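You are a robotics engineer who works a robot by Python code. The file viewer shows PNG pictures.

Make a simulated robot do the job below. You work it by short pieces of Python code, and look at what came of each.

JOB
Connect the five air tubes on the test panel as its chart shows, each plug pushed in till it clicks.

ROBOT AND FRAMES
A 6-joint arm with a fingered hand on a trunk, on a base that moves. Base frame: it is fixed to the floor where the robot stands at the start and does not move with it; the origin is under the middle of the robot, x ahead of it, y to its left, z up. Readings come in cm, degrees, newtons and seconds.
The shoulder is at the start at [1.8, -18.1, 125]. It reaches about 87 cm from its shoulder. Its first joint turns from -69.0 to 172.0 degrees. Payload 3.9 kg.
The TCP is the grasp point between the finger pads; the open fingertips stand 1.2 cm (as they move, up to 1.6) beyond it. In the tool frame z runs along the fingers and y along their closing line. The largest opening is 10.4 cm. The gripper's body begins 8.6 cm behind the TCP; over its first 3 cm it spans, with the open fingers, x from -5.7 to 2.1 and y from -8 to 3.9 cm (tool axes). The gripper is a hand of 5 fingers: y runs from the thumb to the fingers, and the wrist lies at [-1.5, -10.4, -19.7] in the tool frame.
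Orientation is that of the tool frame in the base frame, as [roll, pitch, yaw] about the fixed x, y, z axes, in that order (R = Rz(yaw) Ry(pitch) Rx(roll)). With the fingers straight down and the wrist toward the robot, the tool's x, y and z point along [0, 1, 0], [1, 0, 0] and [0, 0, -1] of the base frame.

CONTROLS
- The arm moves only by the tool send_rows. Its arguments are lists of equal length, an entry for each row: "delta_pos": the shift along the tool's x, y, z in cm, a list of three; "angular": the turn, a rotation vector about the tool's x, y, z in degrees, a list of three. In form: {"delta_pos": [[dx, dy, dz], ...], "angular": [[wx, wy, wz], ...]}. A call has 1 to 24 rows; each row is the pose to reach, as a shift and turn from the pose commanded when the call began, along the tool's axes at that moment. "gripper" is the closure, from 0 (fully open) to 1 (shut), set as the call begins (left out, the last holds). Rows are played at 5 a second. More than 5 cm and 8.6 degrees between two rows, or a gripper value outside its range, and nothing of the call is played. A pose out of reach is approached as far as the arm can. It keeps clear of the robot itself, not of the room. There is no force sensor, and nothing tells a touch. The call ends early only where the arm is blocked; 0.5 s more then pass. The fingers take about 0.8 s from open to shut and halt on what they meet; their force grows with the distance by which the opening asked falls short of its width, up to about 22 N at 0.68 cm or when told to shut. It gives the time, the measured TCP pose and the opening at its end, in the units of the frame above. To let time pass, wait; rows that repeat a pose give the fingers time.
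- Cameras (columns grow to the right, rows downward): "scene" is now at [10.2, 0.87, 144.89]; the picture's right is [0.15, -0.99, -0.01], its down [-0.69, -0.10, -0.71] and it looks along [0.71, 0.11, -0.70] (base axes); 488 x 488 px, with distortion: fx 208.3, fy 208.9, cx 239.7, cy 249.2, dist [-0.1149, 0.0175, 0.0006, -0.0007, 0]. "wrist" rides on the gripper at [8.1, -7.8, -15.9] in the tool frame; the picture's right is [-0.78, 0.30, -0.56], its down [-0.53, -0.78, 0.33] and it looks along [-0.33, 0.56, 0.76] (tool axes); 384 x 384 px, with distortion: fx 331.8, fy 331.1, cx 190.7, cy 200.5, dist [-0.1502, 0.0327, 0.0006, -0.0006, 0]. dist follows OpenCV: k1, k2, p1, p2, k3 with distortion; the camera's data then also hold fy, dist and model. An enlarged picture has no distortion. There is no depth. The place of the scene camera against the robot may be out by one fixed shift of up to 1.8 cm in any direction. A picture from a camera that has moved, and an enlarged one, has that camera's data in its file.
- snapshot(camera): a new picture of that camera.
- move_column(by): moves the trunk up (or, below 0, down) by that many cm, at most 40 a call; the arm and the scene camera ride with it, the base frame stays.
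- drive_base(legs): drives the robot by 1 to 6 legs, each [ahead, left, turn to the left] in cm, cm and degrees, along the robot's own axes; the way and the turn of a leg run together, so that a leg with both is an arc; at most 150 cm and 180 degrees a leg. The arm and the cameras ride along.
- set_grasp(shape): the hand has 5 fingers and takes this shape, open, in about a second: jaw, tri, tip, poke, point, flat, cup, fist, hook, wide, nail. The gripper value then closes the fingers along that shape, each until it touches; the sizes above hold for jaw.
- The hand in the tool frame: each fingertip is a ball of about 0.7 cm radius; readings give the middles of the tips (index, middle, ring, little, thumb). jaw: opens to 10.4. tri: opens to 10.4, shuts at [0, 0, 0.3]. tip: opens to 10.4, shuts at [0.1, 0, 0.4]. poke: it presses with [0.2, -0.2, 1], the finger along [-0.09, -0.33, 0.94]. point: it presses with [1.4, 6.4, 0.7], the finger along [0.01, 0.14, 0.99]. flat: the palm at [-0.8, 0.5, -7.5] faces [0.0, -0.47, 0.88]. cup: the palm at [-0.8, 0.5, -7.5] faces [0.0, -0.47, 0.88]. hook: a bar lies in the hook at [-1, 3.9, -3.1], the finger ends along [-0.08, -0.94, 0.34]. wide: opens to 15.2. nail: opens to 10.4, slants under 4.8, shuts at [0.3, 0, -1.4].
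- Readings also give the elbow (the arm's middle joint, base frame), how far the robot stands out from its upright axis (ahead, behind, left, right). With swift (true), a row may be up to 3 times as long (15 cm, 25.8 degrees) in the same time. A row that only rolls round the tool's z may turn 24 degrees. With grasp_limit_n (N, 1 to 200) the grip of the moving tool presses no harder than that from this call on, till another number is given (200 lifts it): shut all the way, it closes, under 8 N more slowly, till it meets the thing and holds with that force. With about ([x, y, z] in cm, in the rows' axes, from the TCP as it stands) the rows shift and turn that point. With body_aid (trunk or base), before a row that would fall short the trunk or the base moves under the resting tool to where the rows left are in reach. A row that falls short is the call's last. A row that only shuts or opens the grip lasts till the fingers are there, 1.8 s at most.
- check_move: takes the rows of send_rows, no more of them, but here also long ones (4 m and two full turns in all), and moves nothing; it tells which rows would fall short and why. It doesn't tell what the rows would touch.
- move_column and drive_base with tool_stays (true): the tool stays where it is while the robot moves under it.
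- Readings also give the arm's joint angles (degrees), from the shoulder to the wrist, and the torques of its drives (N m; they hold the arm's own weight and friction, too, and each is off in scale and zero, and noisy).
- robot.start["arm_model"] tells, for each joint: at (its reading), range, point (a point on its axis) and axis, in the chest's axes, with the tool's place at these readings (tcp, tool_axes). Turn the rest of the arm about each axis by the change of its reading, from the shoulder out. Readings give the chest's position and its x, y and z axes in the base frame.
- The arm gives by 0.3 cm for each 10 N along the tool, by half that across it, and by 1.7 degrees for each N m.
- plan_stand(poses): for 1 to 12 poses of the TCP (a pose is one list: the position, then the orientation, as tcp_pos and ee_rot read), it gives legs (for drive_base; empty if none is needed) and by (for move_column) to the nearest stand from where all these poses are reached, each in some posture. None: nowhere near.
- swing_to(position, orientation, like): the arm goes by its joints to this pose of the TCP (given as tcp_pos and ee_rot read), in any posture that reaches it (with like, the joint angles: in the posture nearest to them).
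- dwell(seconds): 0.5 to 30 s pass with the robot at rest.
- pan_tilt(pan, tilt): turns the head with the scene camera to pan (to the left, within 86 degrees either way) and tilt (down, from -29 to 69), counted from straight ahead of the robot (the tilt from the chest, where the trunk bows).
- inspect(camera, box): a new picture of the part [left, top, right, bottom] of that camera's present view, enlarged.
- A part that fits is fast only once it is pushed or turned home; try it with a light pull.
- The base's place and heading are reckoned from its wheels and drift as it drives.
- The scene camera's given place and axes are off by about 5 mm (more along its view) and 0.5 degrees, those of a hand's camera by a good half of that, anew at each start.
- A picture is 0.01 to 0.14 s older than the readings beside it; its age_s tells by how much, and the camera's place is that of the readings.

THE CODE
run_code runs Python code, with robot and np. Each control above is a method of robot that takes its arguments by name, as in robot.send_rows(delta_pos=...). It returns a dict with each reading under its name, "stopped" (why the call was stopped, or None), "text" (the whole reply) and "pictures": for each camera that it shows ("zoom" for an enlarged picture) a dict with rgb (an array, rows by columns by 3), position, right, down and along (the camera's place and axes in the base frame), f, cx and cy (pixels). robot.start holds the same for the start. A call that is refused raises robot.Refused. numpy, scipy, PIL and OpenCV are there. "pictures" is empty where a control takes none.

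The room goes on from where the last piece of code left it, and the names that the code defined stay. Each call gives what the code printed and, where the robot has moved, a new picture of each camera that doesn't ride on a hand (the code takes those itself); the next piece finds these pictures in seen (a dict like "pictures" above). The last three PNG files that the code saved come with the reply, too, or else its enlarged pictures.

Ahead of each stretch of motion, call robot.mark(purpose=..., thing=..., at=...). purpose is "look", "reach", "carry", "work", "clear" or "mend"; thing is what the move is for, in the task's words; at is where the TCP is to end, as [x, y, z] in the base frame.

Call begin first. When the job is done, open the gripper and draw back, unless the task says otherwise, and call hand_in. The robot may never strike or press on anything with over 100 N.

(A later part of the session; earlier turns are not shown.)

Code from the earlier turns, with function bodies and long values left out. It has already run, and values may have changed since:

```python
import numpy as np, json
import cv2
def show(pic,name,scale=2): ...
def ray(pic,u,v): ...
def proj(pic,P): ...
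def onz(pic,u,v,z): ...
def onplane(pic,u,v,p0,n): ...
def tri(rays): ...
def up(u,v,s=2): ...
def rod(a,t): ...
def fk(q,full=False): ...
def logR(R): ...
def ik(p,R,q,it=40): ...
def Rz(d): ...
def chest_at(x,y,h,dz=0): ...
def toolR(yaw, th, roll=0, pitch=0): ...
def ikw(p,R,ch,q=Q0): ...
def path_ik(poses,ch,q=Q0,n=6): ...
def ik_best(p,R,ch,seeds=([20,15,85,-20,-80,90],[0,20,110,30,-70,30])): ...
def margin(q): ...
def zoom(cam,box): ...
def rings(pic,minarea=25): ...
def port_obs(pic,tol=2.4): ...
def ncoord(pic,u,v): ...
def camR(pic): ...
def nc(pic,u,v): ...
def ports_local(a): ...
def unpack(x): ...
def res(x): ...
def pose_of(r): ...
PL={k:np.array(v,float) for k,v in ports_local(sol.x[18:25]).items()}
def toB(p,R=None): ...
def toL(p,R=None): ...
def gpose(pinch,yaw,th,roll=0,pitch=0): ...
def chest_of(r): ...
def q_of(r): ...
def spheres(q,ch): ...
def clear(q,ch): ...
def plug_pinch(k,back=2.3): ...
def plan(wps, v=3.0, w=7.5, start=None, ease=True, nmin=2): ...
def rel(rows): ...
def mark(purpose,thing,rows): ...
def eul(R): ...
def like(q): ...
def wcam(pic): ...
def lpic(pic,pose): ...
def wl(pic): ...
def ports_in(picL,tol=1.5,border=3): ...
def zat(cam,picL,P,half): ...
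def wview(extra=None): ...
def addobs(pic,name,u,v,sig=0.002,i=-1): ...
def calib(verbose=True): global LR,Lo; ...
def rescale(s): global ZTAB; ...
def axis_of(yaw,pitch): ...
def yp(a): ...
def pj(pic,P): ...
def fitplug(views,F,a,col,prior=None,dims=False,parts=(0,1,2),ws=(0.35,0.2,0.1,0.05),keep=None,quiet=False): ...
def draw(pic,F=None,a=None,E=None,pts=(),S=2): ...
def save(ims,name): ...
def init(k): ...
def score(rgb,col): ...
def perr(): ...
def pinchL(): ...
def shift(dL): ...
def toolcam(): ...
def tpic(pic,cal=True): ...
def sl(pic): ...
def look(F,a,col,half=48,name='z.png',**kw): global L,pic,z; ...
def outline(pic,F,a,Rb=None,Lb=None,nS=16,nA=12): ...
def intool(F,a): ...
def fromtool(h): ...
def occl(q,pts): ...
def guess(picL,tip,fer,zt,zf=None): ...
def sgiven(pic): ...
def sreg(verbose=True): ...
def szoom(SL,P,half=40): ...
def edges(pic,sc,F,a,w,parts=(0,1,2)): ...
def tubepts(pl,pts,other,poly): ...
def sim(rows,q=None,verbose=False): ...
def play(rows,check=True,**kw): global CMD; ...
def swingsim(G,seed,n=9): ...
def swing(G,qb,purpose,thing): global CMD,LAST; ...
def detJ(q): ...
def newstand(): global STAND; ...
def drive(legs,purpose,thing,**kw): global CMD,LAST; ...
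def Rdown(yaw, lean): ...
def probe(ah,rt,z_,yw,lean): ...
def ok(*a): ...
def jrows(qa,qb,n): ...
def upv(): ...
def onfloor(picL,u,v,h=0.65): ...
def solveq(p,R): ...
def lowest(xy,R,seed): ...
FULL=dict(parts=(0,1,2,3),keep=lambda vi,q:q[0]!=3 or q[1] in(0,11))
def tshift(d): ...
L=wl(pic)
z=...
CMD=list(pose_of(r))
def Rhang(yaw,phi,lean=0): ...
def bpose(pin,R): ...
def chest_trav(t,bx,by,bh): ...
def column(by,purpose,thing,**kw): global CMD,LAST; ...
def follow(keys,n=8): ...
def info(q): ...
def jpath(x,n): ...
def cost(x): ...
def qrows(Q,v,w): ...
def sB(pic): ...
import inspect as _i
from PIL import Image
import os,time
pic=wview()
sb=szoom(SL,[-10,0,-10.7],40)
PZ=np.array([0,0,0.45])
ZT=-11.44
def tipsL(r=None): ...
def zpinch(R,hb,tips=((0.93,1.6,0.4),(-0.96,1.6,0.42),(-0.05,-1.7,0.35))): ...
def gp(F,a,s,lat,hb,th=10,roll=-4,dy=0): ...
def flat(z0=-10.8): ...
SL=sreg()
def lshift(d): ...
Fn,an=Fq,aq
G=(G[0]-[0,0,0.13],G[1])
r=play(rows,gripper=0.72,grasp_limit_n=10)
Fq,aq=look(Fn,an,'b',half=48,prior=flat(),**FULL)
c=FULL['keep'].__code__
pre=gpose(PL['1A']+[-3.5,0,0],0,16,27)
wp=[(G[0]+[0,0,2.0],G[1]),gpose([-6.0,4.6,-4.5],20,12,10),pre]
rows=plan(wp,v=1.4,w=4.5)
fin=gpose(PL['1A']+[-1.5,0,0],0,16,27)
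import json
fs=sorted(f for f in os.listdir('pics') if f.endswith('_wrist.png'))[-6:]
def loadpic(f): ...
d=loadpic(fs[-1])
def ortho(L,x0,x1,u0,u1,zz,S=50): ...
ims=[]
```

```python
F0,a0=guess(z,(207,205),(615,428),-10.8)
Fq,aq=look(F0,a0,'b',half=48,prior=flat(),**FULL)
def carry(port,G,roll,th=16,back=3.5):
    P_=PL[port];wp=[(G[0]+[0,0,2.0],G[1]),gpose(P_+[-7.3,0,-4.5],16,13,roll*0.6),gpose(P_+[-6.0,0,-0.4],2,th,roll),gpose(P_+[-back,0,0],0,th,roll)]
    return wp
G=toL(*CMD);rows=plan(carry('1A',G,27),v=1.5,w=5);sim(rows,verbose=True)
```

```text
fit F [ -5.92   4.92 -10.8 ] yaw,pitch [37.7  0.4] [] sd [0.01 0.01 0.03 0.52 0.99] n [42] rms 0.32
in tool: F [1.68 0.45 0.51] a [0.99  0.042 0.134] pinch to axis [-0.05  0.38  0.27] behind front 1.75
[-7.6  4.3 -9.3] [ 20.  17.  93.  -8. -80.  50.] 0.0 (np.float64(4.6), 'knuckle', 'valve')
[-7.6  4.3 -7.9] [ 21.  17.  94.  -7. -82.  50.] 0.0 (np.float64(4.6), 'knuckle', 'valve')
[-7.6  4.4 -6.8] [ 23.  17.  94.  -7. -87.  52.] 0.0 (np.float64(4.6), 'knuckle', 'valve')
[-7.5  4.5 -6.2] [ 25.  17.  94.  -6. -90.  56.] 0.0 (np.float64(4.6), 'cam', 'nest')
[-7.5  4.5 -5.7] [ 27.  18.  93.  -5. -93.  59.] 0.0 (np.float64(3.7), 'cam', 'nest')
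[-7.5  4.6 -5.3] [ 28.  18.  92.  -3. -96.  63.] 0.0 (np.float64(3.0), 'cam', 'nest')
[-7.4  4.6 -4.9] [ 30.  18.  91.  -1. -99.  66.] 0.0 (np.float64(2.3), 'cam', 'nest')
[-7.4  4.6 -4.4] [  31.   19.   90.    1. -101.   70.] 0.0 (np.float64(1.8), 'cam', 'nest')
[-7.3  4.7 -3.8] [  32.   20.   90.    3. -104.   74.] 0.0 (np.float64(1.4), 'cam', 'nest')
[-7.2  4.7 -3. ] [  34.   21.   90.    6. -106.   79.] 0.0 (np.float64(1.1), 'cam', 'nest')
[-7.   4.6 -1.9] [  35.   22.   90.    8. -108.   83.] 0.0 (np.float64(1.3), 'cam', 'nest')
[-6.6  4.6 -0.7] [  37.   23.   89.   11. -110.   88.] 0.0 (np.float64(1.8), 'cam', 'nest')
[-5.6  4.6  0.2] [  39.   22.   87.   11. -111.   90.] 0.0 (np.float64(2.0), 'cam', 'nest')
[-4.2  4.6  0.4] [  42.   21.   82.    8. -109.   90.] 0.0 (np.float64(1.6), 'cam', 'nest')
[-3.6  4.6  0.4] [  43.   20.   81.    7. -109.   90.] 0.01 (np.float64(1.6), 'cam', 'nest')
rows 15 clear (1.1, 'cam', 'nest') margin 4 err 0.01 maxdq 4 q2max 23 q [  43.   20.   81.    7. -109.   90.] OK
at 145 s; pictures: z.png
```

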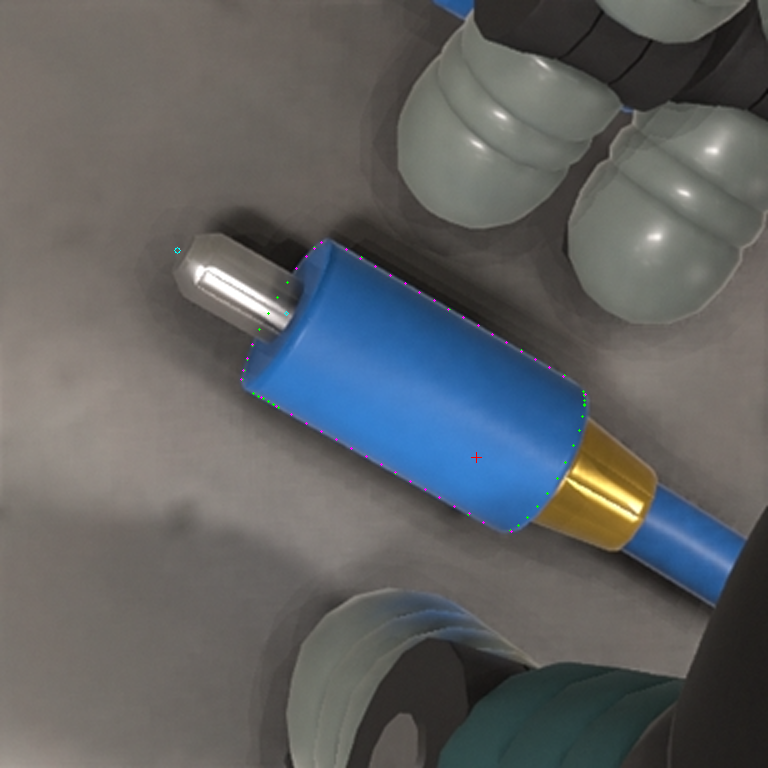

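```python
Fn,an=Fq,aq
pn,R=pinchL();tgt=gp(Fn,an,1.55,0.0,0.9,th=8,roll=-2);d=(tgt[0]+tgt[1]@PZ)-pn;d[2]=0;print(d)
rows=plan([lshift(d)],v=0.4,nmin=2);mark('reach','blue air tube plug',rows);r=play(rows)
BH=[112,208,208,304]
def hz(): return wl(zoom('wrist',BH))
z0=hz()
r=play([tuple(CMD)],gripper=1.0,grasp_limit_n=7);print(r['fingertips']);z1=hz();r1_=r
G=toL(*CMD);rows=plan([(G[0]+[0,0,2.0],G[1])],v=0.8);mark('carry','blue air tube plug',rows);r=play(rows,check=False);print(r['fingertips']);z2=hz()
save([draw(z0,S=1.5),draw(z1,S=1.5),draw(z2,S=1.5,pts=list(tipsL()))],'z.png')
```

```text
[ 0.398 -0.182  0.   ]
t 145.5 pinch [ -7.08   3.95 -10.41] err [ 0.03 -0.24  0.24] [-0.1  0.  -0. ] gap 3.03 q [ 21.  16.  92.  -8. -79.  50.] stopped None
t 146.4 pinch [ -7.2    3.94 -10.4 ] err [-0.08 -0.26  0.25] [ 0.  -0.1 -0. ] gap 1.46 q [ 21.  16.  92.  -8. -79.  50.] stopped None
[[0.88, 1.05, 0.41], [-0.8, 1.34, 0.44], [-2.46, -0.7, -5.57], [-3.7, -0.81, -6.22], [-0.02, -1.67, 0.27]]
t 148.0 pinch [-6.96  4.04 -8.63] err [ 0.16 -0.15  0.02] [ 0.  -0.1 -0. ] gap 0.58 q [ 22.  17.  94.  -8. -82.  50.] stopped None
[[0.97, 0.63, 0.31], [-0.75, 0.85, 0.39], [-2.47, -0.64, -6.4], [-3.6, -0.69, -6.85], [0.04, -1.35, 0.37]]
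at 148 s; pictures: scene, z.png
```

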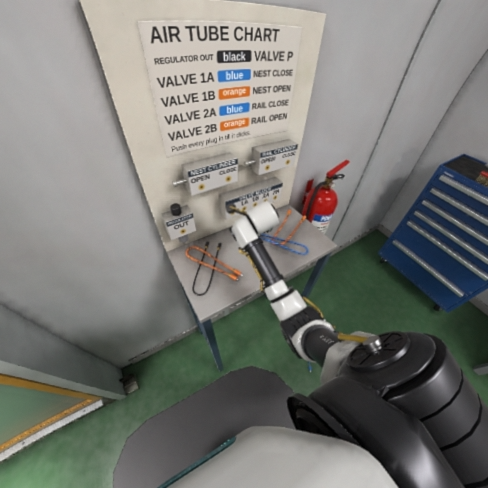

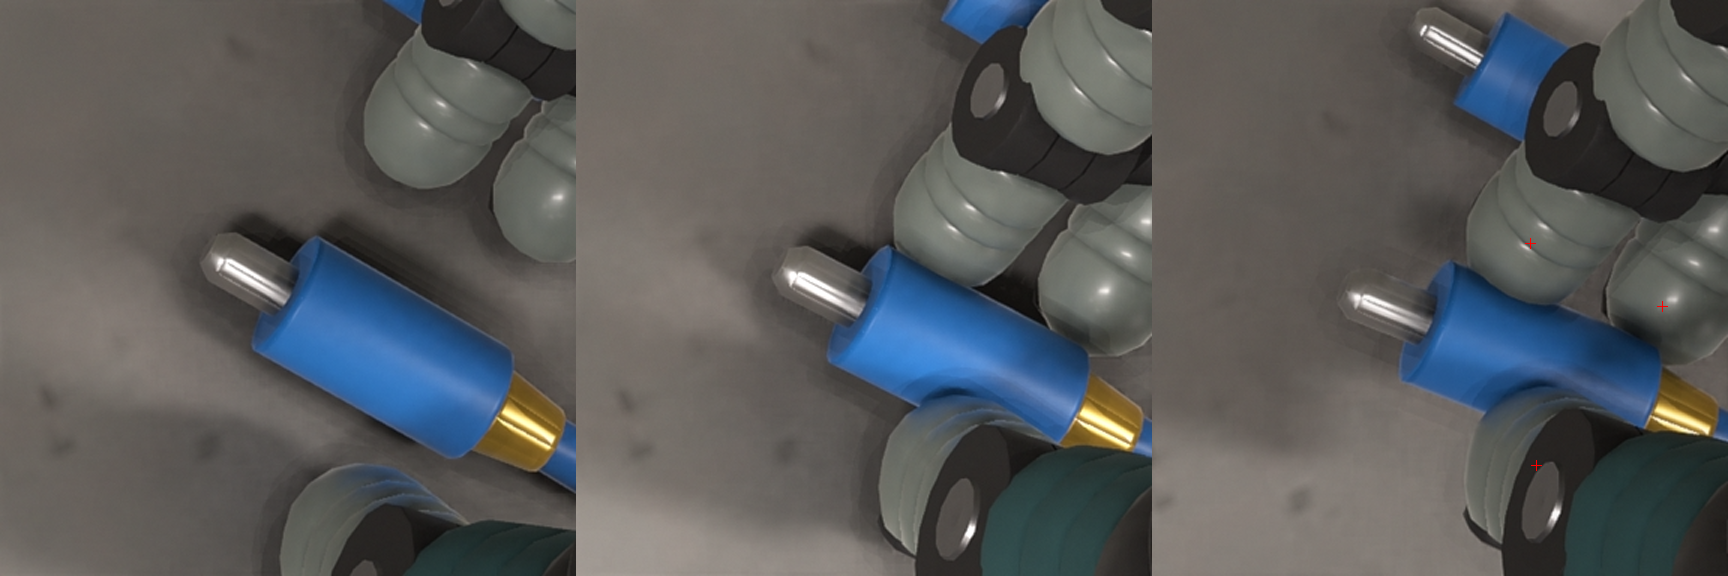

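```python
sn=robot.snapshot(camera='wrist');z3=hz();print({k:sn[k] for k in sn if k not in('pictures',)})
pn,R=pinchL()
for zz in (z2,z3):
    F0=pn+R@np.array([1.55,-0.25,0.65]);a0=R@np.array([0.99,0,0.12])
    F,a=fitplug([zz],F0,a0,'b',parts=(0,1,2,3),ws=(0.25,0.12,0.06,0.04));print(intool(F,a))
    zz['im']=draw(zz,F,a,fitplug.E[0])
save([z2['im'],z3['im']],'z.png')
```

```text
{'stopped': None, 'text': 'taken', 'taken': ''}
fit F [-6.05  5.34 -8.79] yaw,pitch [44.5  0.3] [] sd [0.01 0.02 0.03 0.63 1.19] n [33] rms 0.56
(array([ 1.49 , -0.414,  0.356]), array([ 0.988, -0.076,  0.132]))
fit F [-6.05  5.34 -8.78] yaw,pitch [44.4  0. ] [] sd [0.01 0.02 0.04 0.63 1.19] n [33] rms 0.62
(array([ 1.493, -0.416,  0.353]), array([ 0.988, -0.074,  0.136]))
at 148 s; pictures: z.png
```

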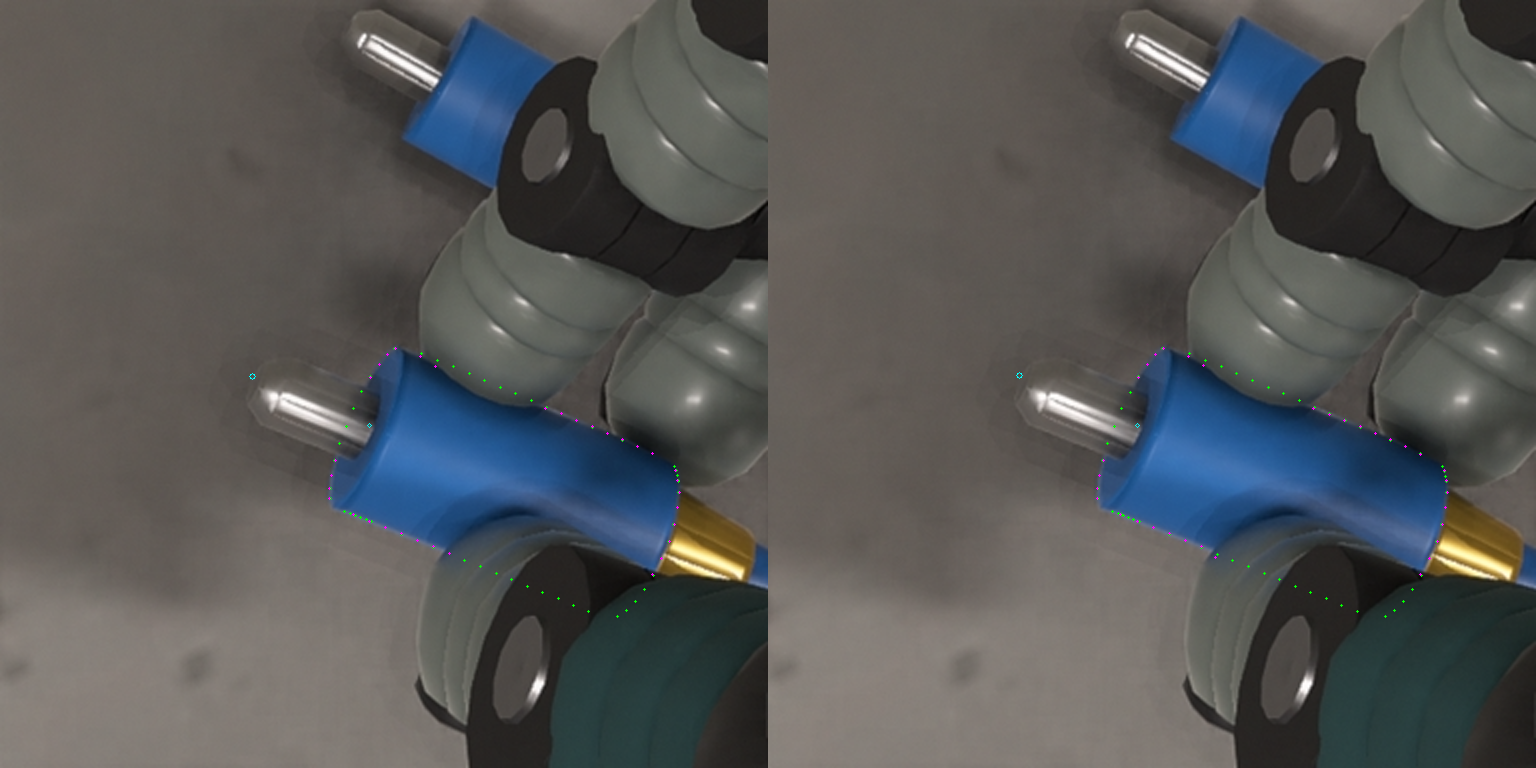

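```python
h=intool(F,a)
TIP=0.92
def tipG(h,port,d,th,roll,yaw=0,off=(0,0,0)):
    R=toolR(yaw,th,roll);return PL[port]+np.array([-d,0,0])+np.array(off)-R@(PZ+h[0]+TIP*h[1]),R
def held(h,name=None,box=None):
    global z
    z=wl(zoom('wrist',box or BH));F,a=fromtool(h);F,a=fitplug([z],F,a,held.col,parts=(0,1,2,3),ws=(0.2,0.1,0.05),quiet=True);h2=intool(F,a)
    print('held F',h2[0].round(2),'a',h2[1].round(3),'n',len(fitplug.E[0]),'| tip',(F+TIP*a).round(2),'yaw,pitch',np.round(yp(a),1));z['im']=draw(z,F,a,fitplug.E[0],pts=[PL[k] for k in PL if (PL[k]-z['position'])@z['along']>3]);return h2
held.col='b'
G=toL(*CMD)
wp=[gpose(PL['1A']+[-7.3,0,-4.5],16,13,16),tipG(h,'1A',3.6,15.5,27,2),tipG(h,'1A',0.7,15.5,27)]
rows=plan(wp,v=1.5,w=5);mark('carry','blue air tube plug',rows);r=play(rows);print(r['fingertips'])
h=held(h);zs=szoom(SL,PL['1A']+[-1.5,0,0],20)
F,a=fromtool(h);save([z['im'],draw(zs,F,a,pts=[PL['1A'],PL['P']])],'z.png')
```

```text
rows 13 clear (1.2, 'cam', 'nest') margin 4 err 0.02 maxdq 5 q2max 23 q [  45.   20.   78.    7. -108.   89.] OK
t 151.1 pinch [-3.07  4.29 -0.28] err [ 0.08 -0.16  0.1 ] [ 0.2 -0.1 -0.3] gap 0.0 q [  44.   20.   79.    7. -108.   89.] stopped None
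[[0.93, 0.22, 0.37], [-0.87, 0.25, 0.25], [-2.46, -0.68, -6.07], [-3.59, -0.74, -6.67], [0.04, -0.48, 0.25]]
held F [ 1.49 -0.42  0.35] a [ 0.988 -0.074  0.136] n 0 | tip [-0.62  4.63  0.1 ] yaw,pitch [0.1 8.8]
at 151 s; pictures: scene, z.png
```

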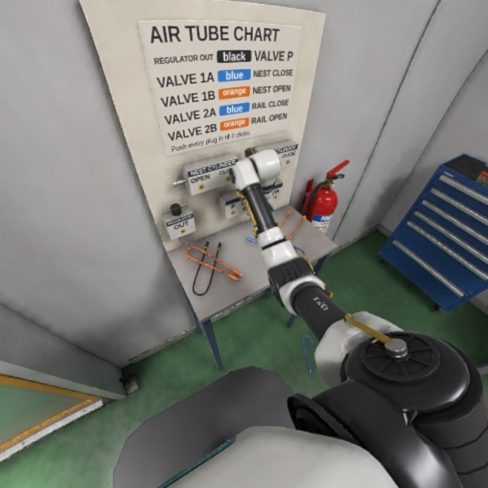

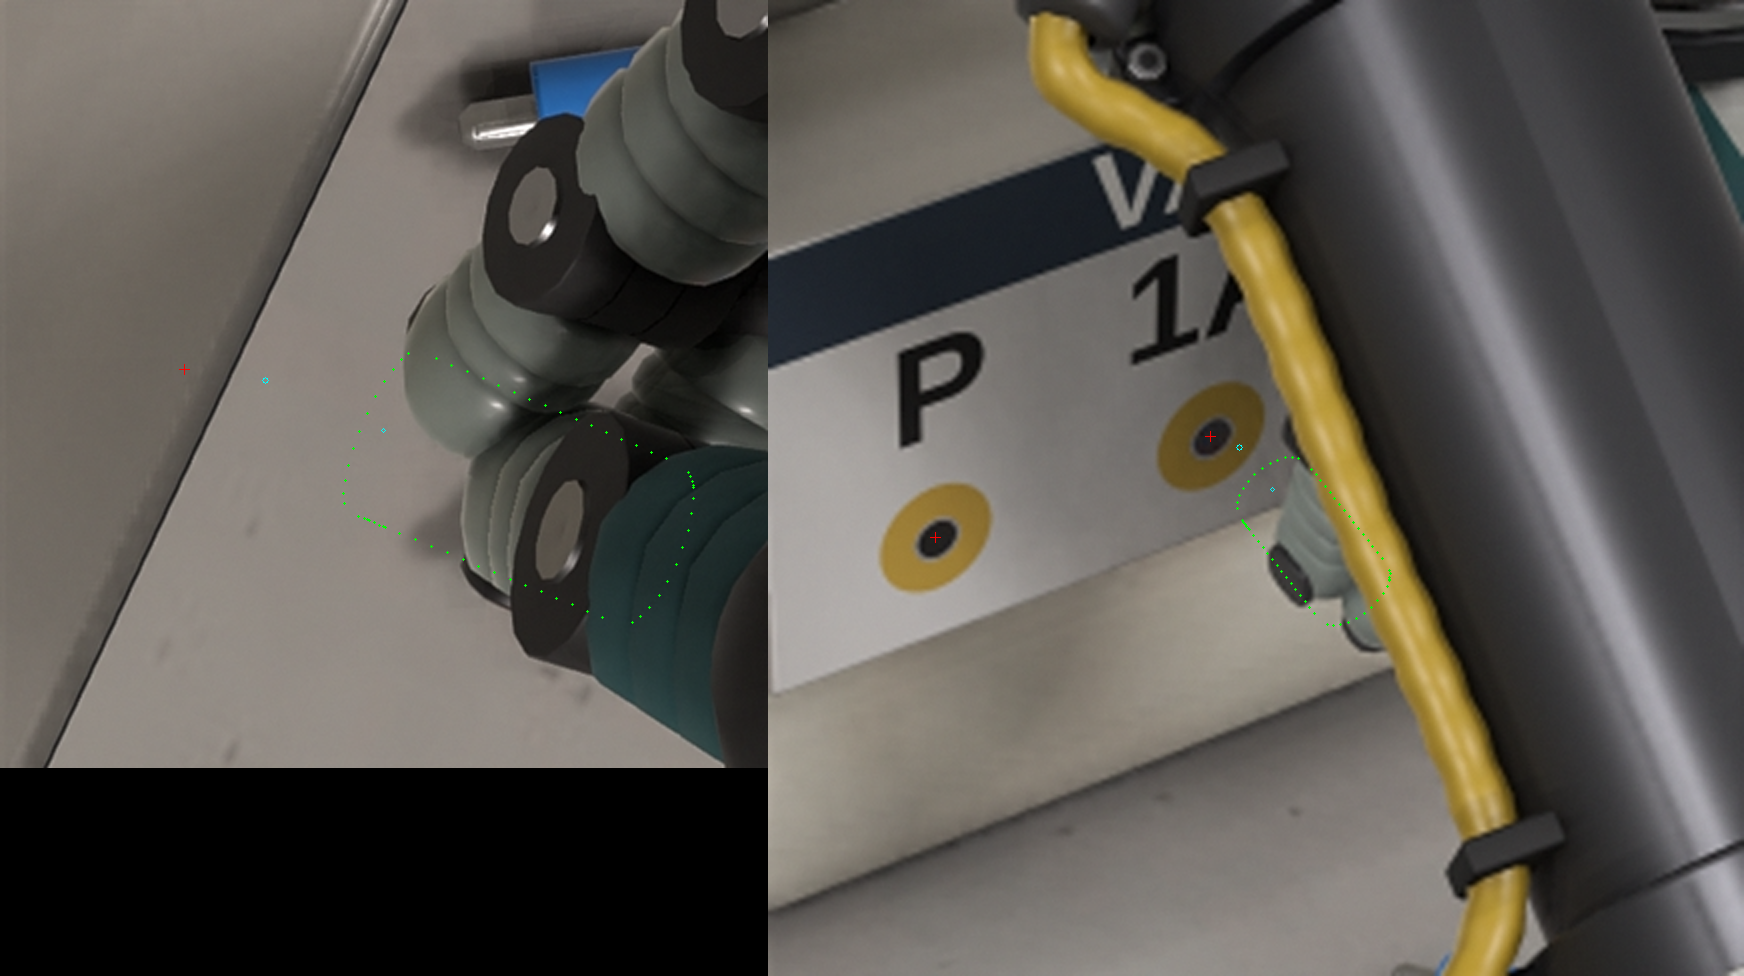

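```python
wp=[gpose(PL['1A']+[-8,0,0],2,14,24),gpose([-12,3.5,-2.5],35,4,0)]
rows=plan(wp,v=3,w=7.5);mark('mend','blue air tube plug',rows);r=play(rows)
r=robot.set_grasp(shape='nail');LAST=r;print(r['fingertips'],r['finger_gap'])
pic=wview();calib()
SL=sreg();sb=szoom(SL,[-10,0,-10.7],40)
save([draw(wl(pic)),draw(sb)],'a.png')
```

```text
rows 9 clear (1.5, 'cam', 'nest') margin 0 err 0.12 maxdq 8 q2max 22 q [  23.   20.  106.   -7. -101.   50.] NOT OK
Traceback (most recent call last):
  File "code114", line 2, in <module>
    rows=plan(wp,v=3,w=7.5);mark('mend','blue air tube plug',rows);r=play(rows)
                                                                     ~~~~^^^^^^
  File "code49", line 17, in play
    if not sim.ok: raise RuntimeError('plan not ok')
                   ^^^^^^^^^^^^^^^^^^^^^^^^^^^^^^^^^
RuntimeError: plan not ok
at 151 s; pictures: none, as the robot has not moved
```

```python
wp=[gpose(PL['1A']+[-7.3,0,-1.2],4,16,24),gpose([-10.5,3.5,-3.0],35,6,2)]
rows=plan(wp,v=3,w=7.5);mark('mend','blue air tube plug',rows);r=play(rows)
r=robot.set_grasp(shape='nail');LAST=r;print(r['fingertips'],r['finger_gap'])
pic=wview();calib()
SL=sreg();sb=szoom(SL,[-10,0,-10.7],40)
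save([draw(wl(pic)),draw(sb)],'a.png')
```

```text
rows 8 clear (1.4, 'cam', 'nest') margin 4 err 0.01 maxdq 9 q2max 23 q [ 24.  21. 102.  -4. -99.  51.] OK
t 153.2 pinch [-10.52   3.27  -2.86] err [-0.02 -0.23  0.14] [-0.1  0.2 -0.1] gap 0.0 q [ 25.  20. 102.  -5. -99.  51.] stopped None
[[0.19, 5.17, 0.41], [-0.92, -0.5, -4.45], [-2.5, -0.69, -5.61], [-3.58, -0.85, -6.49], [-0.02, -5.55, 0.25]] 9.59
ports seen ['1A', '1B', '2A', '2B']
views 10 rms 0.41 dt [-0.135 -0.375 -0.22 ] [0.047 0.032 0.041] dr [-0.359 -0.059 -0.117] s -0.0002 
 Lo [67.768  9.099 97.335] [0.074 0.057 0.073] [-0.003 -0.08  -4.333] last e [-0.005 -0.007 -0.001] [-0.044  0.01  -0.001]
scene reg ['NC', 'NO', 'RC', 'REG', 'RO'] [0.04 0.15 0.1 ] [0.15 0.02 0.14] rms 0.59
at 154 s; pictures: scene, a.png
```

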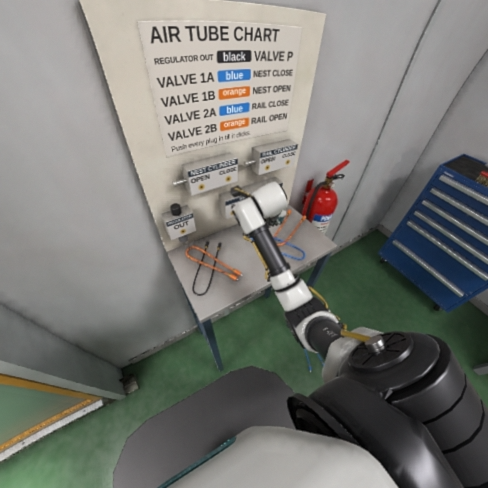

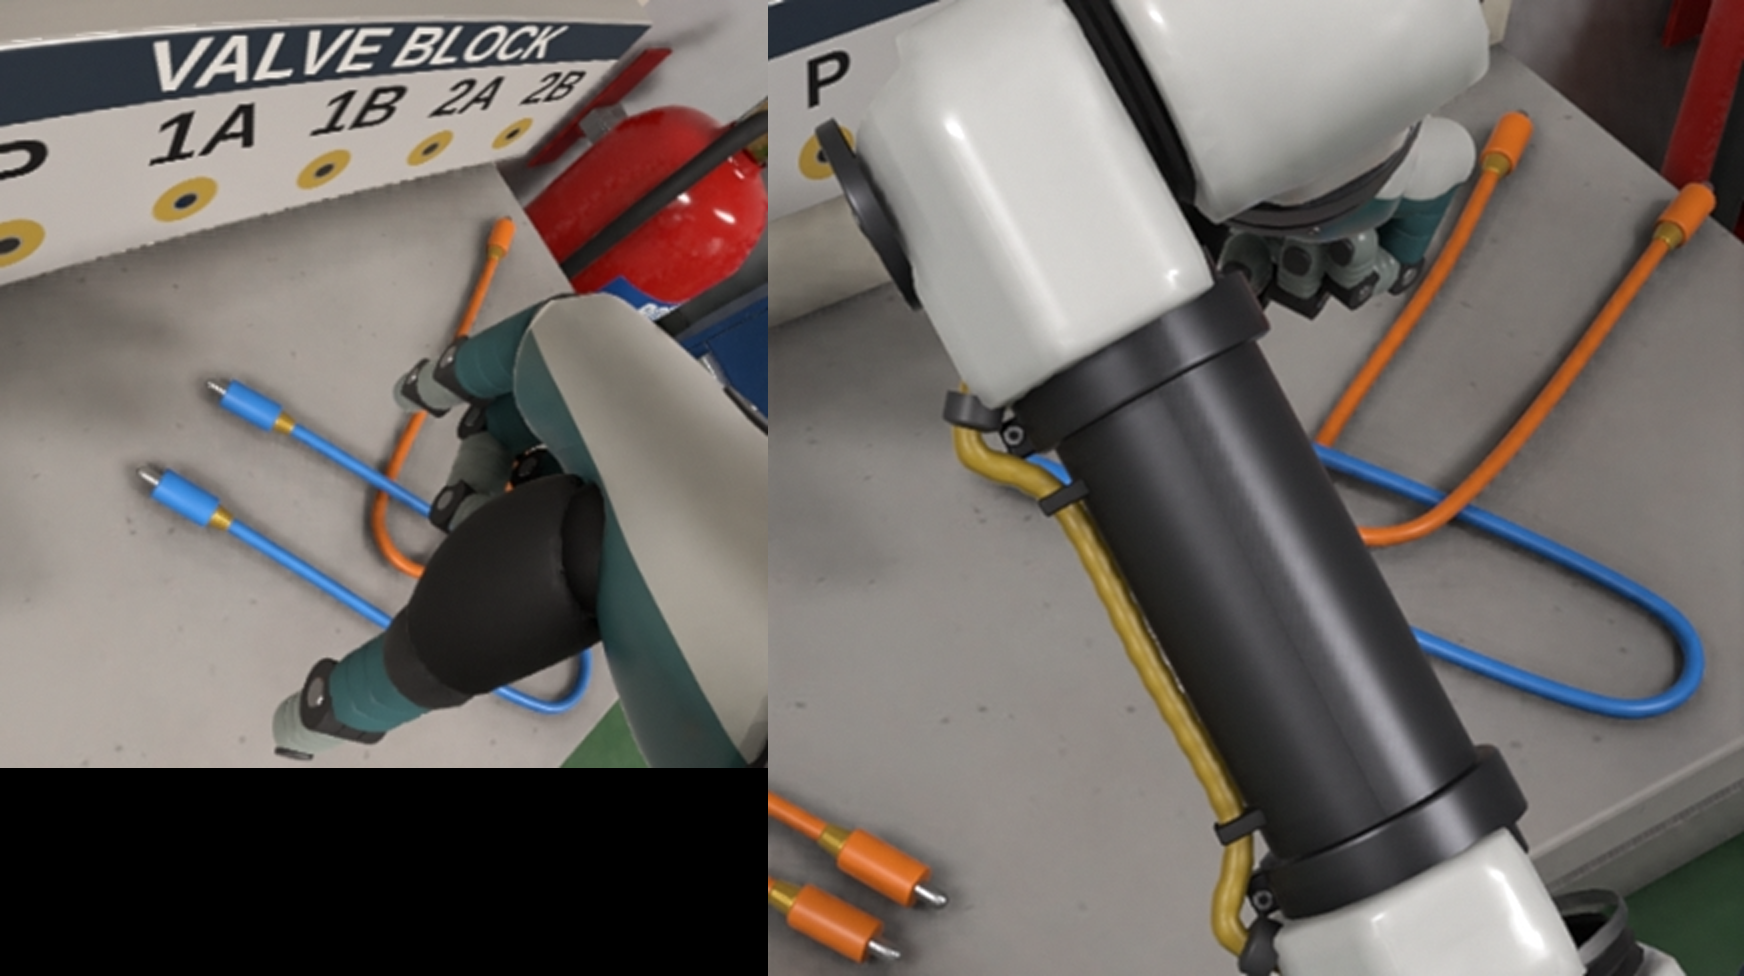

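```python
Lw=wl(pic)
Fn,an=guess(Lw,(140,470),(220,518),-10.8);Ff,af=guess(Lw,(208,383),(283,422),-10.8)
zw=wl(zat('wrist',Lw,(Fn+Ff)/2-1.2*an,52))
Fn,an=fitplug([zw],Fn,an,'b',prior=flat(),**FULL);En=fitplug.E
Ff,af=fitplug([zw],Ff,af,'b',prior=lambda F,a:np.r_[(F[2]+10.8)/0.04],**FULL)
print('far plug rel',(Ff-Fn)@an,np.cross(an,Ff-Fn)[2])
def gz(F,a,s,lat,ztcp,th=0,roll=0,dy=0,pz=(0.1,0,-1.3)):
    # pose with the point pz over the plug at s behind its front; that point's height over the table is ztcp
    yw=np.degrees(np.arctan2(a[1],a[0]));ah=axis_of(yw,0);lf=np.array([-ah[1],ah[0],0]);R=toolR(yw+dy,th,roll)
    p=F-s*ah+lat*lf;p[2]=ZT+ztcp;return p-R@np.array(pz),R
yI=3.4;half=-np.cross(an,Ff-Fn)[2]/2
w1=[gz(Fn,an,2.2,yI-half+0.2,4.0,pz=(0.1,0,0.4)),gz(Fn,an,2.2,yI-half+0.2,1.15,pz=(0.1,0,0.4))]
r1=plan(w1,v=2.0);mark('reach','blue air tube plug',r1);r=play(r1,gripper=0.46,grasp_limit_n=15)
print(r['fingertips'],tipsL()-[0,0,ZT])
pic=robot.snapshot(camera='wrist')['pictures']['wrist'];save([draw(wl(pic),pts=list(tipsL()))],'a.png')
```

```text
fit F [ -5.11   5.94 -10.81] yaw,pitch [32.   0.3] [] sd [0.01 0.01 0.03 0.39 1.03] n [46] rms 0.43
fit F [ -2.87   1.63 -10.82] yaw,pitch [36.7  1.3] [] sd [0.02 0.02 0.04 0.81 1.54] n [46] rms 0.46
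far plug rel -0.3841699785104626 -4.839474277547057
rows 6 clear (3.1, 'cam', 'nest') margin 17 err 0.01 maxdq 6 q2max 18 q [ 27.  10.  85. -21. -88.  52.] OK
t 155.8 pinch [ -7.86   5.45 -10.21] err [-0.17 -0.28  0.13] [ 0.2  0.3 -0.3] gap 5.6 q [ 27.   9.  86. -21. -89.  52.] stopped None
[[0.03, 3.51, -0.77], [-0.88, -0.4, -4.69], [-2.54, -0.78, -5.53], [-3.79, -0.8, -6.15], [0.01, -3.62, -0.9]] [[-5.985  2.468  2.425]
 [-8.788  5.306  6.371]
 [-9.74   8.528  2.597]]
at 156 s; pictures: scene, a.png
```

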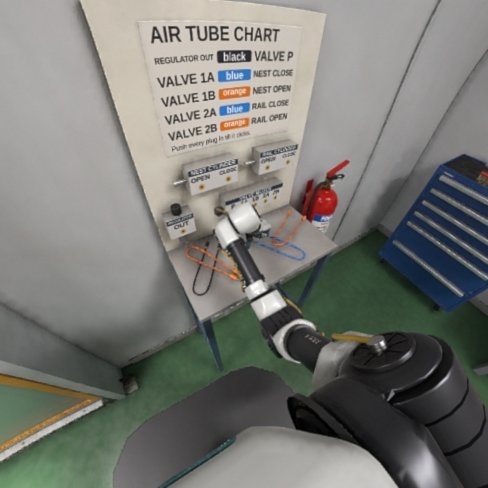

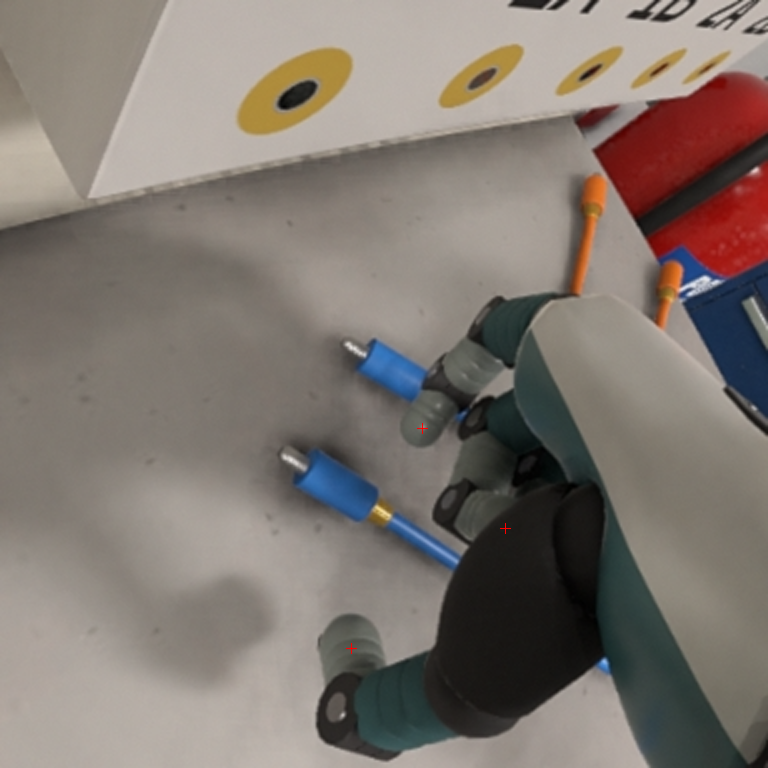

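```python
PZ=np.array([0.1,0,-1.3])
G=gz(Fn,an,1.7,0.1,1.35)
r1=plan([(G[0]+[0,0,1.2],G[1]),G],v=0.8);mark('reach','blue air tube plug',r1);r=play(r1,gripper=0.76)
print(r['fingertips'],tipsL()-[0,0,ZT])
Fq,aq=look(Fn,an,'b',half=56,prior=flat(),**FULL);save([draw(z,Fq,aq,fitplug.E[0],pts=list(tipsL())),draw(L)],'z.png')
```

```text
rows 5 clear (3.0, 'knuckle', 'valve') margin 28 err 0.01 maxdq 2 q2max 10 q [ 28.  10.  80. -21. -84.  53.] OK
t 157.3 pinch [ -6.52   4.92 -10.08] err [ 0.08 -0.2   0.01] [ 0.3  0.2 -0.3] gap 2.59 q [ 28.  10.  80. -21. -85.  53.] stopped None
[[0.22, 2.03, -1.35], [-0.88, -0.4, -4.69], [-2.54, -0.78, -5.53], [-3.62, -0.91, -6.22], [0.24, -2.18, -1.52]] [[-5.353  3.257  1.402]
 [-7.551  4.735  4.757]
 [-7.544  6.852  1.597]]
fit F [ -5.2    5.96 -10.82] yaw,pitch [31.8  0.1] [] sd [0.01 0.02 0.03 0.53 0.97] n [41] rms 0.55
in tool: F [ 1.67 -0.19  0.74] a [ 1.    -0.003 -0.004] pinch to axis [ 0.   -0.18  0.74] behind front 1.67
at 157 s; pictures: scene, z.png
```

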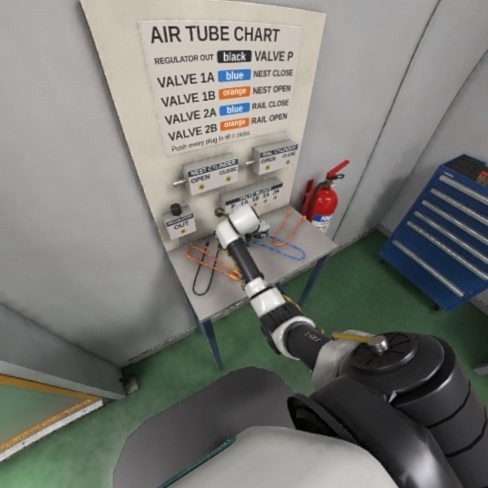

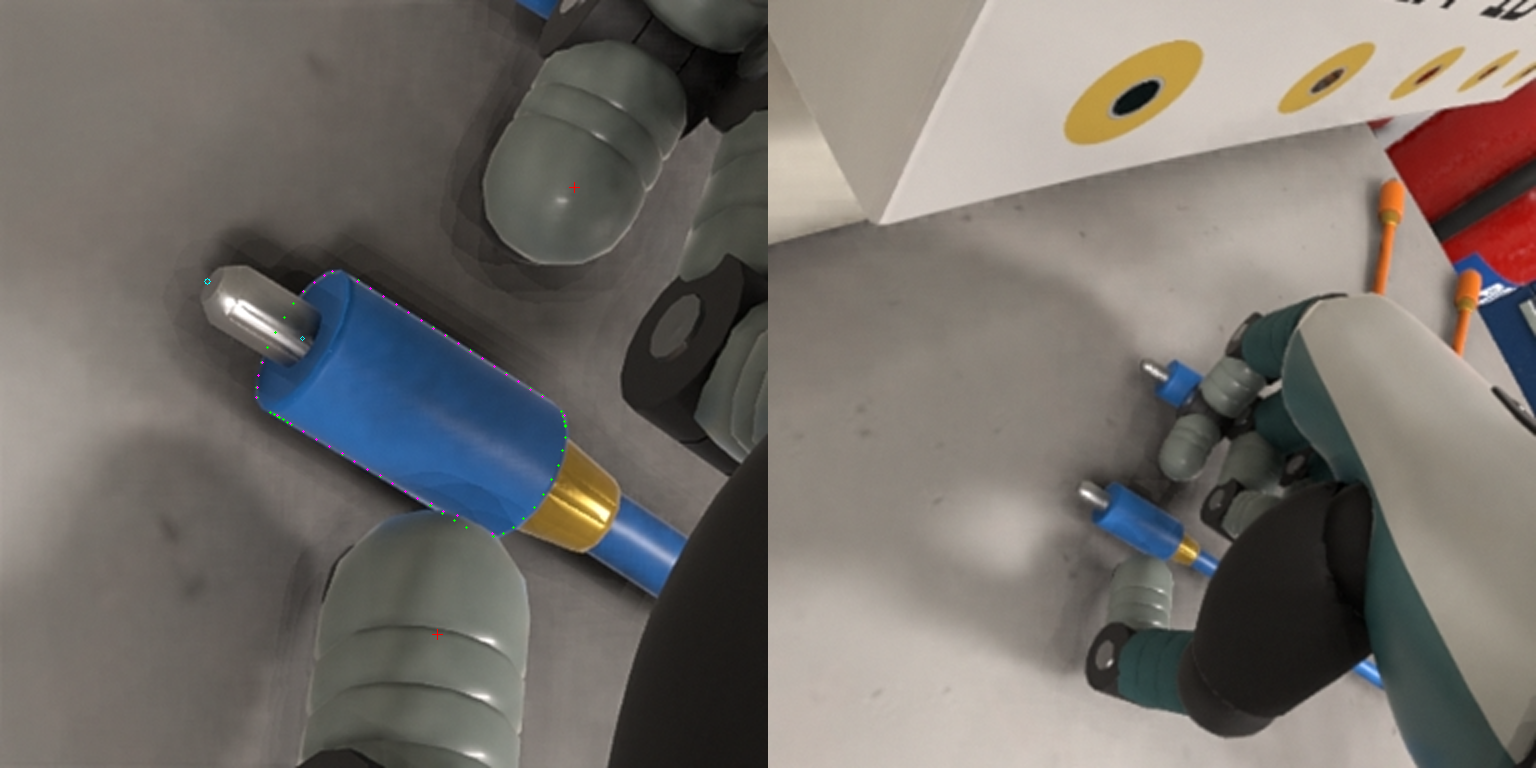

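```python
Fn,an=Fq,aq
G=gz(Fn,an,1.6,0.2,0.80,roll=-1.5)
r1=plan([G],v=0.3,nmin=3);mark('reach','blue air tube plug',r1);r=play(r1)
print(r['fingertips'],tipsL()-[0,0,ZT],r['joint torques'])
Fq,aq=look(Fn,an,'b',half=48,prior=flat(),**FULL);save([draw(z,Fq,aq,fitplug.E[0],pts=list(tipsL()))],'z.png')
```

```text
t 158.3 pinch [ -6.68   5.05 -10.55] err [-0.02 -0.23  0.09] [ 0.1  0.  -0.1] gap 2.59 q [ 27.   9.  80. -23. -83.  54.] stopped None
[[0.22, 2.03, -1.35], [-0.88, -0.4, -4.69], [-2.54, -0.78, -5.53], [-3.62, -0.91, -6.22], [0.24, -2.18, -1.52]] [[-5.513  3.393  0.992]
 [-7.769  4.947  4.273]
 [-7.711  6.986  1.062]] [13.44, 2.38, -1.45, 6.88, -1.52, 0.4, -0.17]
fit F [ -5.15   5.91 -10.82] yaw,pitch [32.   0.4] [] sd [0.01 0.02 0.02 0.41 0.71] n [42] rms 0.34
in tool: F [1.76 0.07 0.28] a [ 1.    -0.004 -0.006] pinch to axis [0.   0.08 0.29] behind front 1.75
at 158 s; pictures: scene, z.png
```

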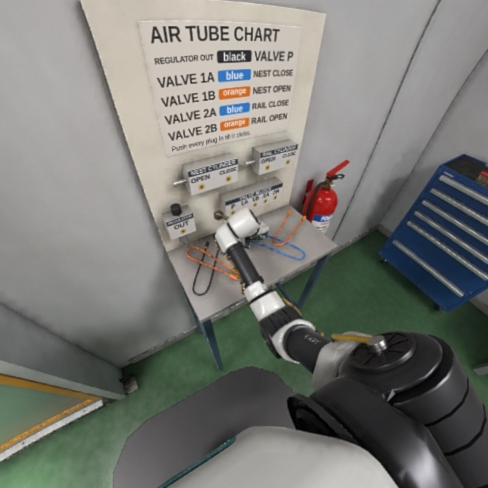

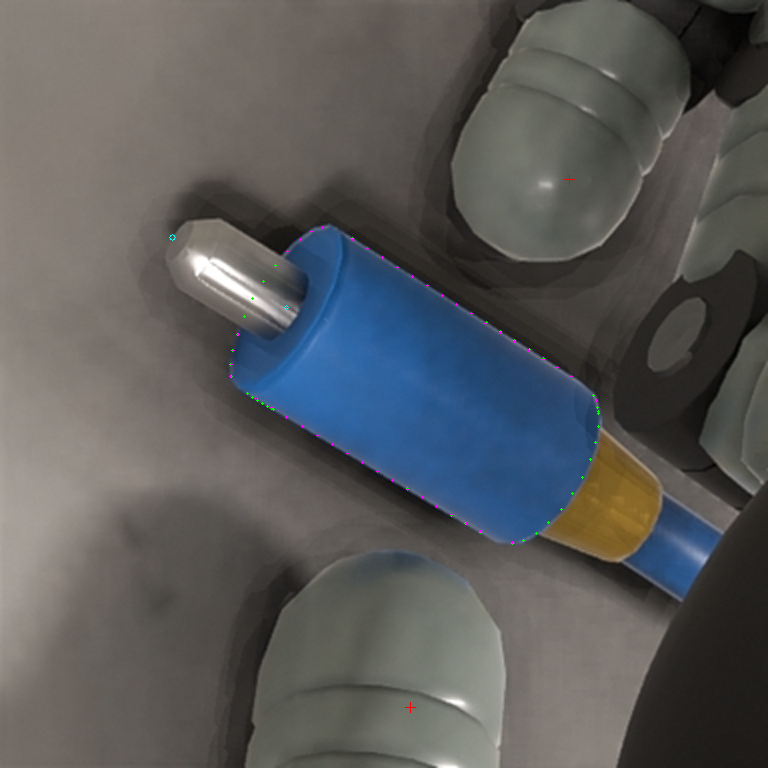

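```python
r1=plan([lshift([0.05,0.03,-0.2])],v=0.3,nmin=2);r=play(r1)
print(r['fingertips'],tipsL()-[0,0,ZT],r['joint torques'])
Fq,aq=look(Fn,an,'b',half=48,prior=flat(),**FULL);save([draw(z,Fq,aq,fitplug.E[0],pts=list(tipsL()))],'z.png')
```

```text
t 159.0 pinch [ -6.69   5.11 -10.66] err [-0.07 -0.2   0.18] [ 0.1 -0.2 -0.1] gap 2.6 q [ 27.   9.  80. -23. -82.  54.] stopped None
[[0.22, 2.03, -1.35], [-0.88, -0.4, -4.69], [-2.54, -0.78, -5.53], [-3.62, -0.91, -6.22], [0.24, -2.18, -1.52]] [[-5.523  3.452  0.886]
 [-7.792  5.005  4.159]
 [-7.722  7.046  0.949]] [12.51, 3.32, -1.25, 6.47, -1.23, 0.21, -0.19]
fit F [ -5.28   5.97 -10.81] yaw,pitch [32.   0.2] [] sd [0.01 0.02 0.02 0.39 0.68] n [42] rms 0.33
in tool: F [1.65 0.   0.16] a [ 1.    -0.005 -0.   ] pinch to axis [0.   0.01 0.16] behind front 1.65
at 159 s; pictures: scene, z.png
```

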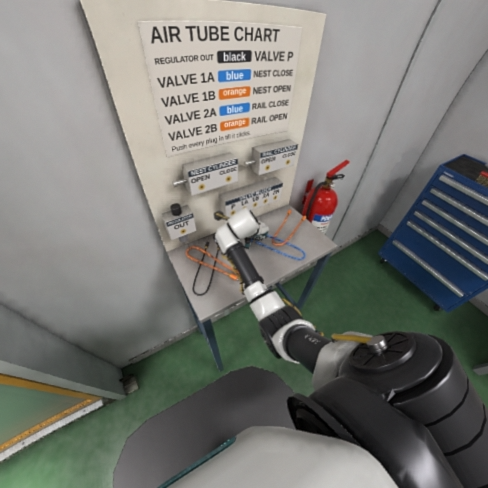

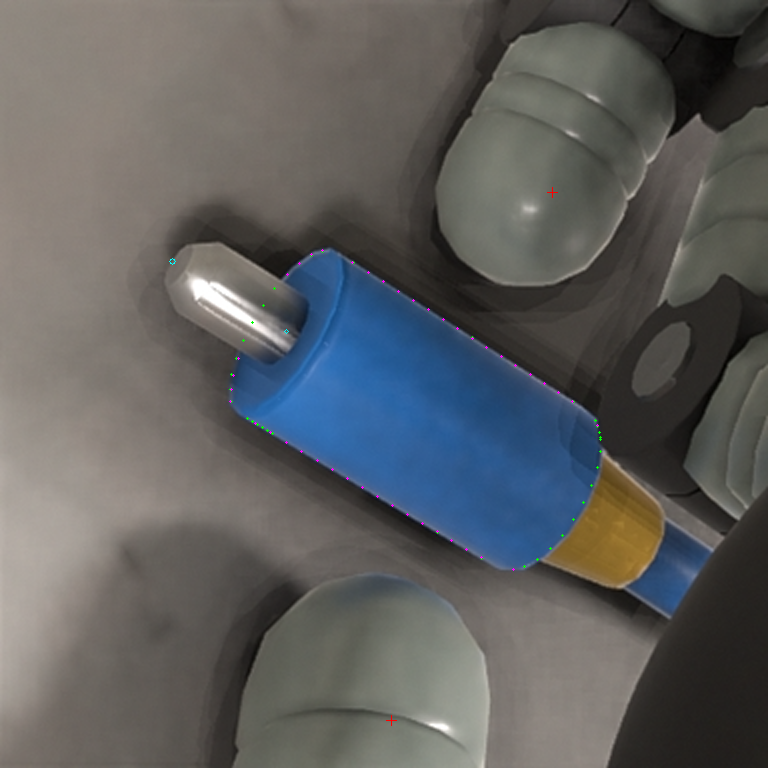

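```python
BH=[108,204,204,300]
r=play([shift([0,0,-0.05])]*4,check=False,gripper=1.0,grasp_limit_n=5);print(r['fingertips'],r['joint torques']);z1=hz()
G=toL(*CMD);rows=plan([(G[0]+[0,0,2.0],G[1])],v=0.8);mark('carry','blue air tube plug',rows);r=play(rows,check=False);print(r['fingertips']);z2=hz()
pn,R=pinchL();h=(np.array([1.65,0,0.2]),np.array([1.,0,0]));h=held(h)
save([draw(z1),z['im']],'z.png')
```

```text
t 160.7 pinch [ -6.66   5.07 -10.69] err [-0.04 -0.25  0.2 ] [ 0.1 -0.1 -0.2] gap 0.84 q [ 27.   9.  80. -23. -82.  54.] stopped None
[[0.25, 1.03, -1.4], [-0.79, -0.34, -5.21], [-2.51, -0.83, -6.04], [-3.61, -0.8, -6.63], [0.35, -1.24, -1.48]] [12.34, 2.48, -1.57, 6.06, -0.95, 0.0, -0.21]
t 161.8 pinch [-6.61  5.19 -8.93] err [ 0.01 -0.12 -0.04] [ 0.2 -0.1 -0.1] gap 0.8 q [ 28.   9.  82. -23. -85.  53.] stopped None
[[0.35, 1.06, -1.29], [-0.76, -0.35, -5.69], [-2.56, -0.57, -6.44], [-3.75, -0.62, -6.93], [0.35, -1.24, -1.48]]
held F [ 1.56 -0.1   0.21] a [1.    0.013 0.014] n 26 | tip [-4.55  6.56 -9.14] yaw,pitch [31.  -0.5]
at 162 s; pictures: scene, z.png
```

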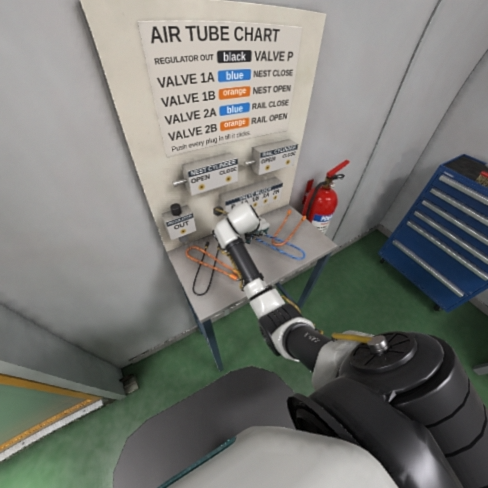

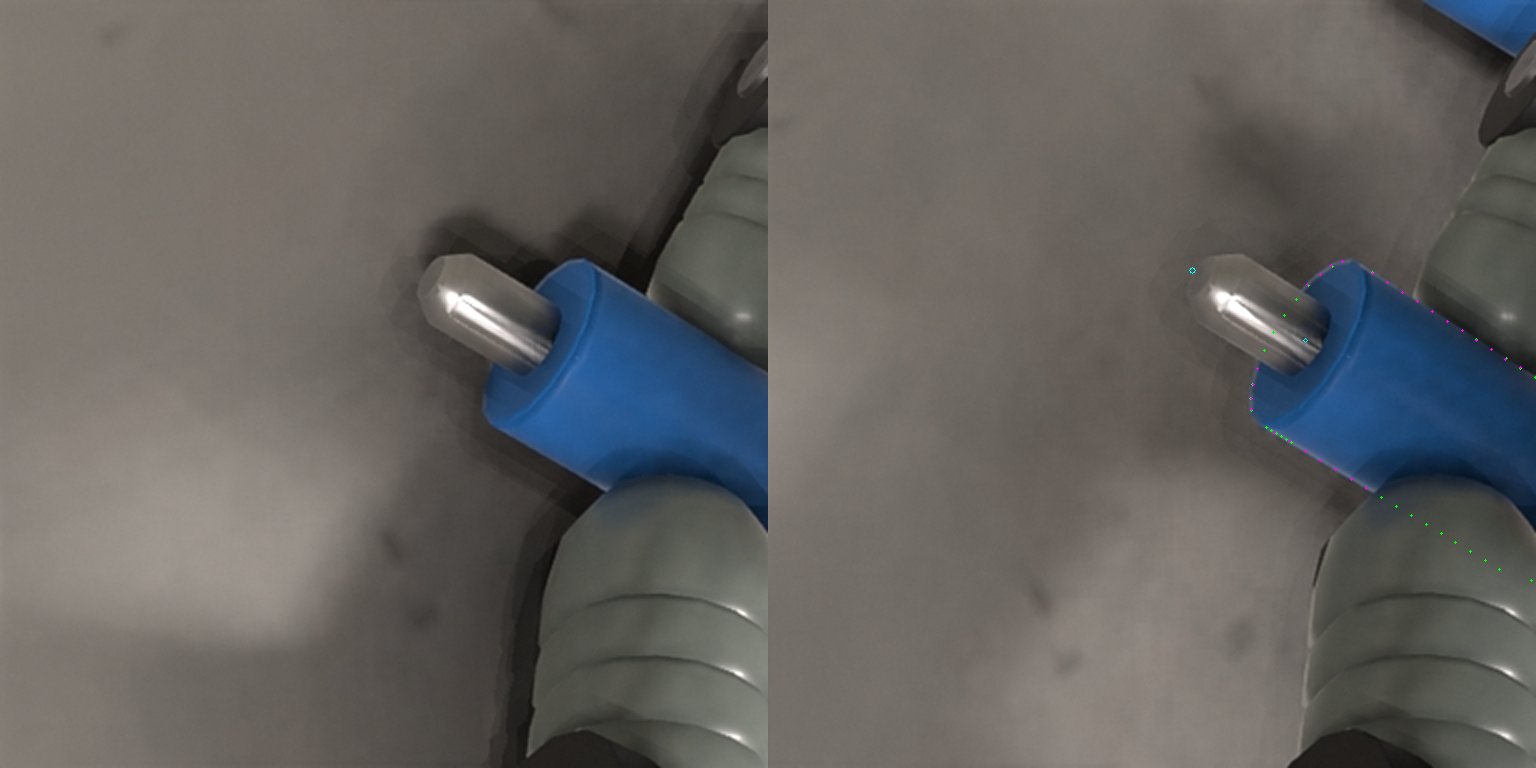

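```python
BH=[140,204,236,300];h=held(h);zA=z['im']
SL=sreg();p,R=toL(*pose_of(LAST))
cr=np.array([[-0.78,0.30,-0.56],[-0.53,-0.78,0.33],[-0.33,0.56,0.76]]);cr=np.linalg.svd(cr)[0]@np.linalg.svd(cr)[2]
def cube(c,hs=1.1): return np.array([c+hs*(i*cr[0]+j*cr[1]+k*cr[2]) for i in(-1,1) for j in(-1,1) for k in(-1,1)])
C0=np.array([8.1,-7.8,-15.9])-1.1*cr[2]
zs=szoom(SL,p+R@C0,20);save([zA,draw(zs,pts=[p+R@c for c in cube(C0)],S=1.6)],'z.png')
print(R.T@zs['right'],R.T@zs['down'],zs['f']*1.6/np.linalg.norm(p+R@C0-zs['position']))
Lw=wl(robot.snapshot(camera='wrist')['pictures']['wrist']);print(R.T@(Lw['position']-p))
```

```text
held F [ 1.58 -0.14  0.12] a [1.    0.009 0.   ] n 41 | tip [-4.55  6.62 -9.04] yaw,pitch [31.2  0.2]
scene reg ['1B', '2A', '2B', 'NC', 'NO', 'RC', 'REG', 'RO'] [0.08 0.2  0.14] [0.11 0.09 0.13] rms 0.60
[-0.887  0.462 -0.003] [-0.356 -0.68   0.641] 60.32708458344772
[  8.394  -7.684 -16.06 ]
at 162 s; pictures: z.png
```

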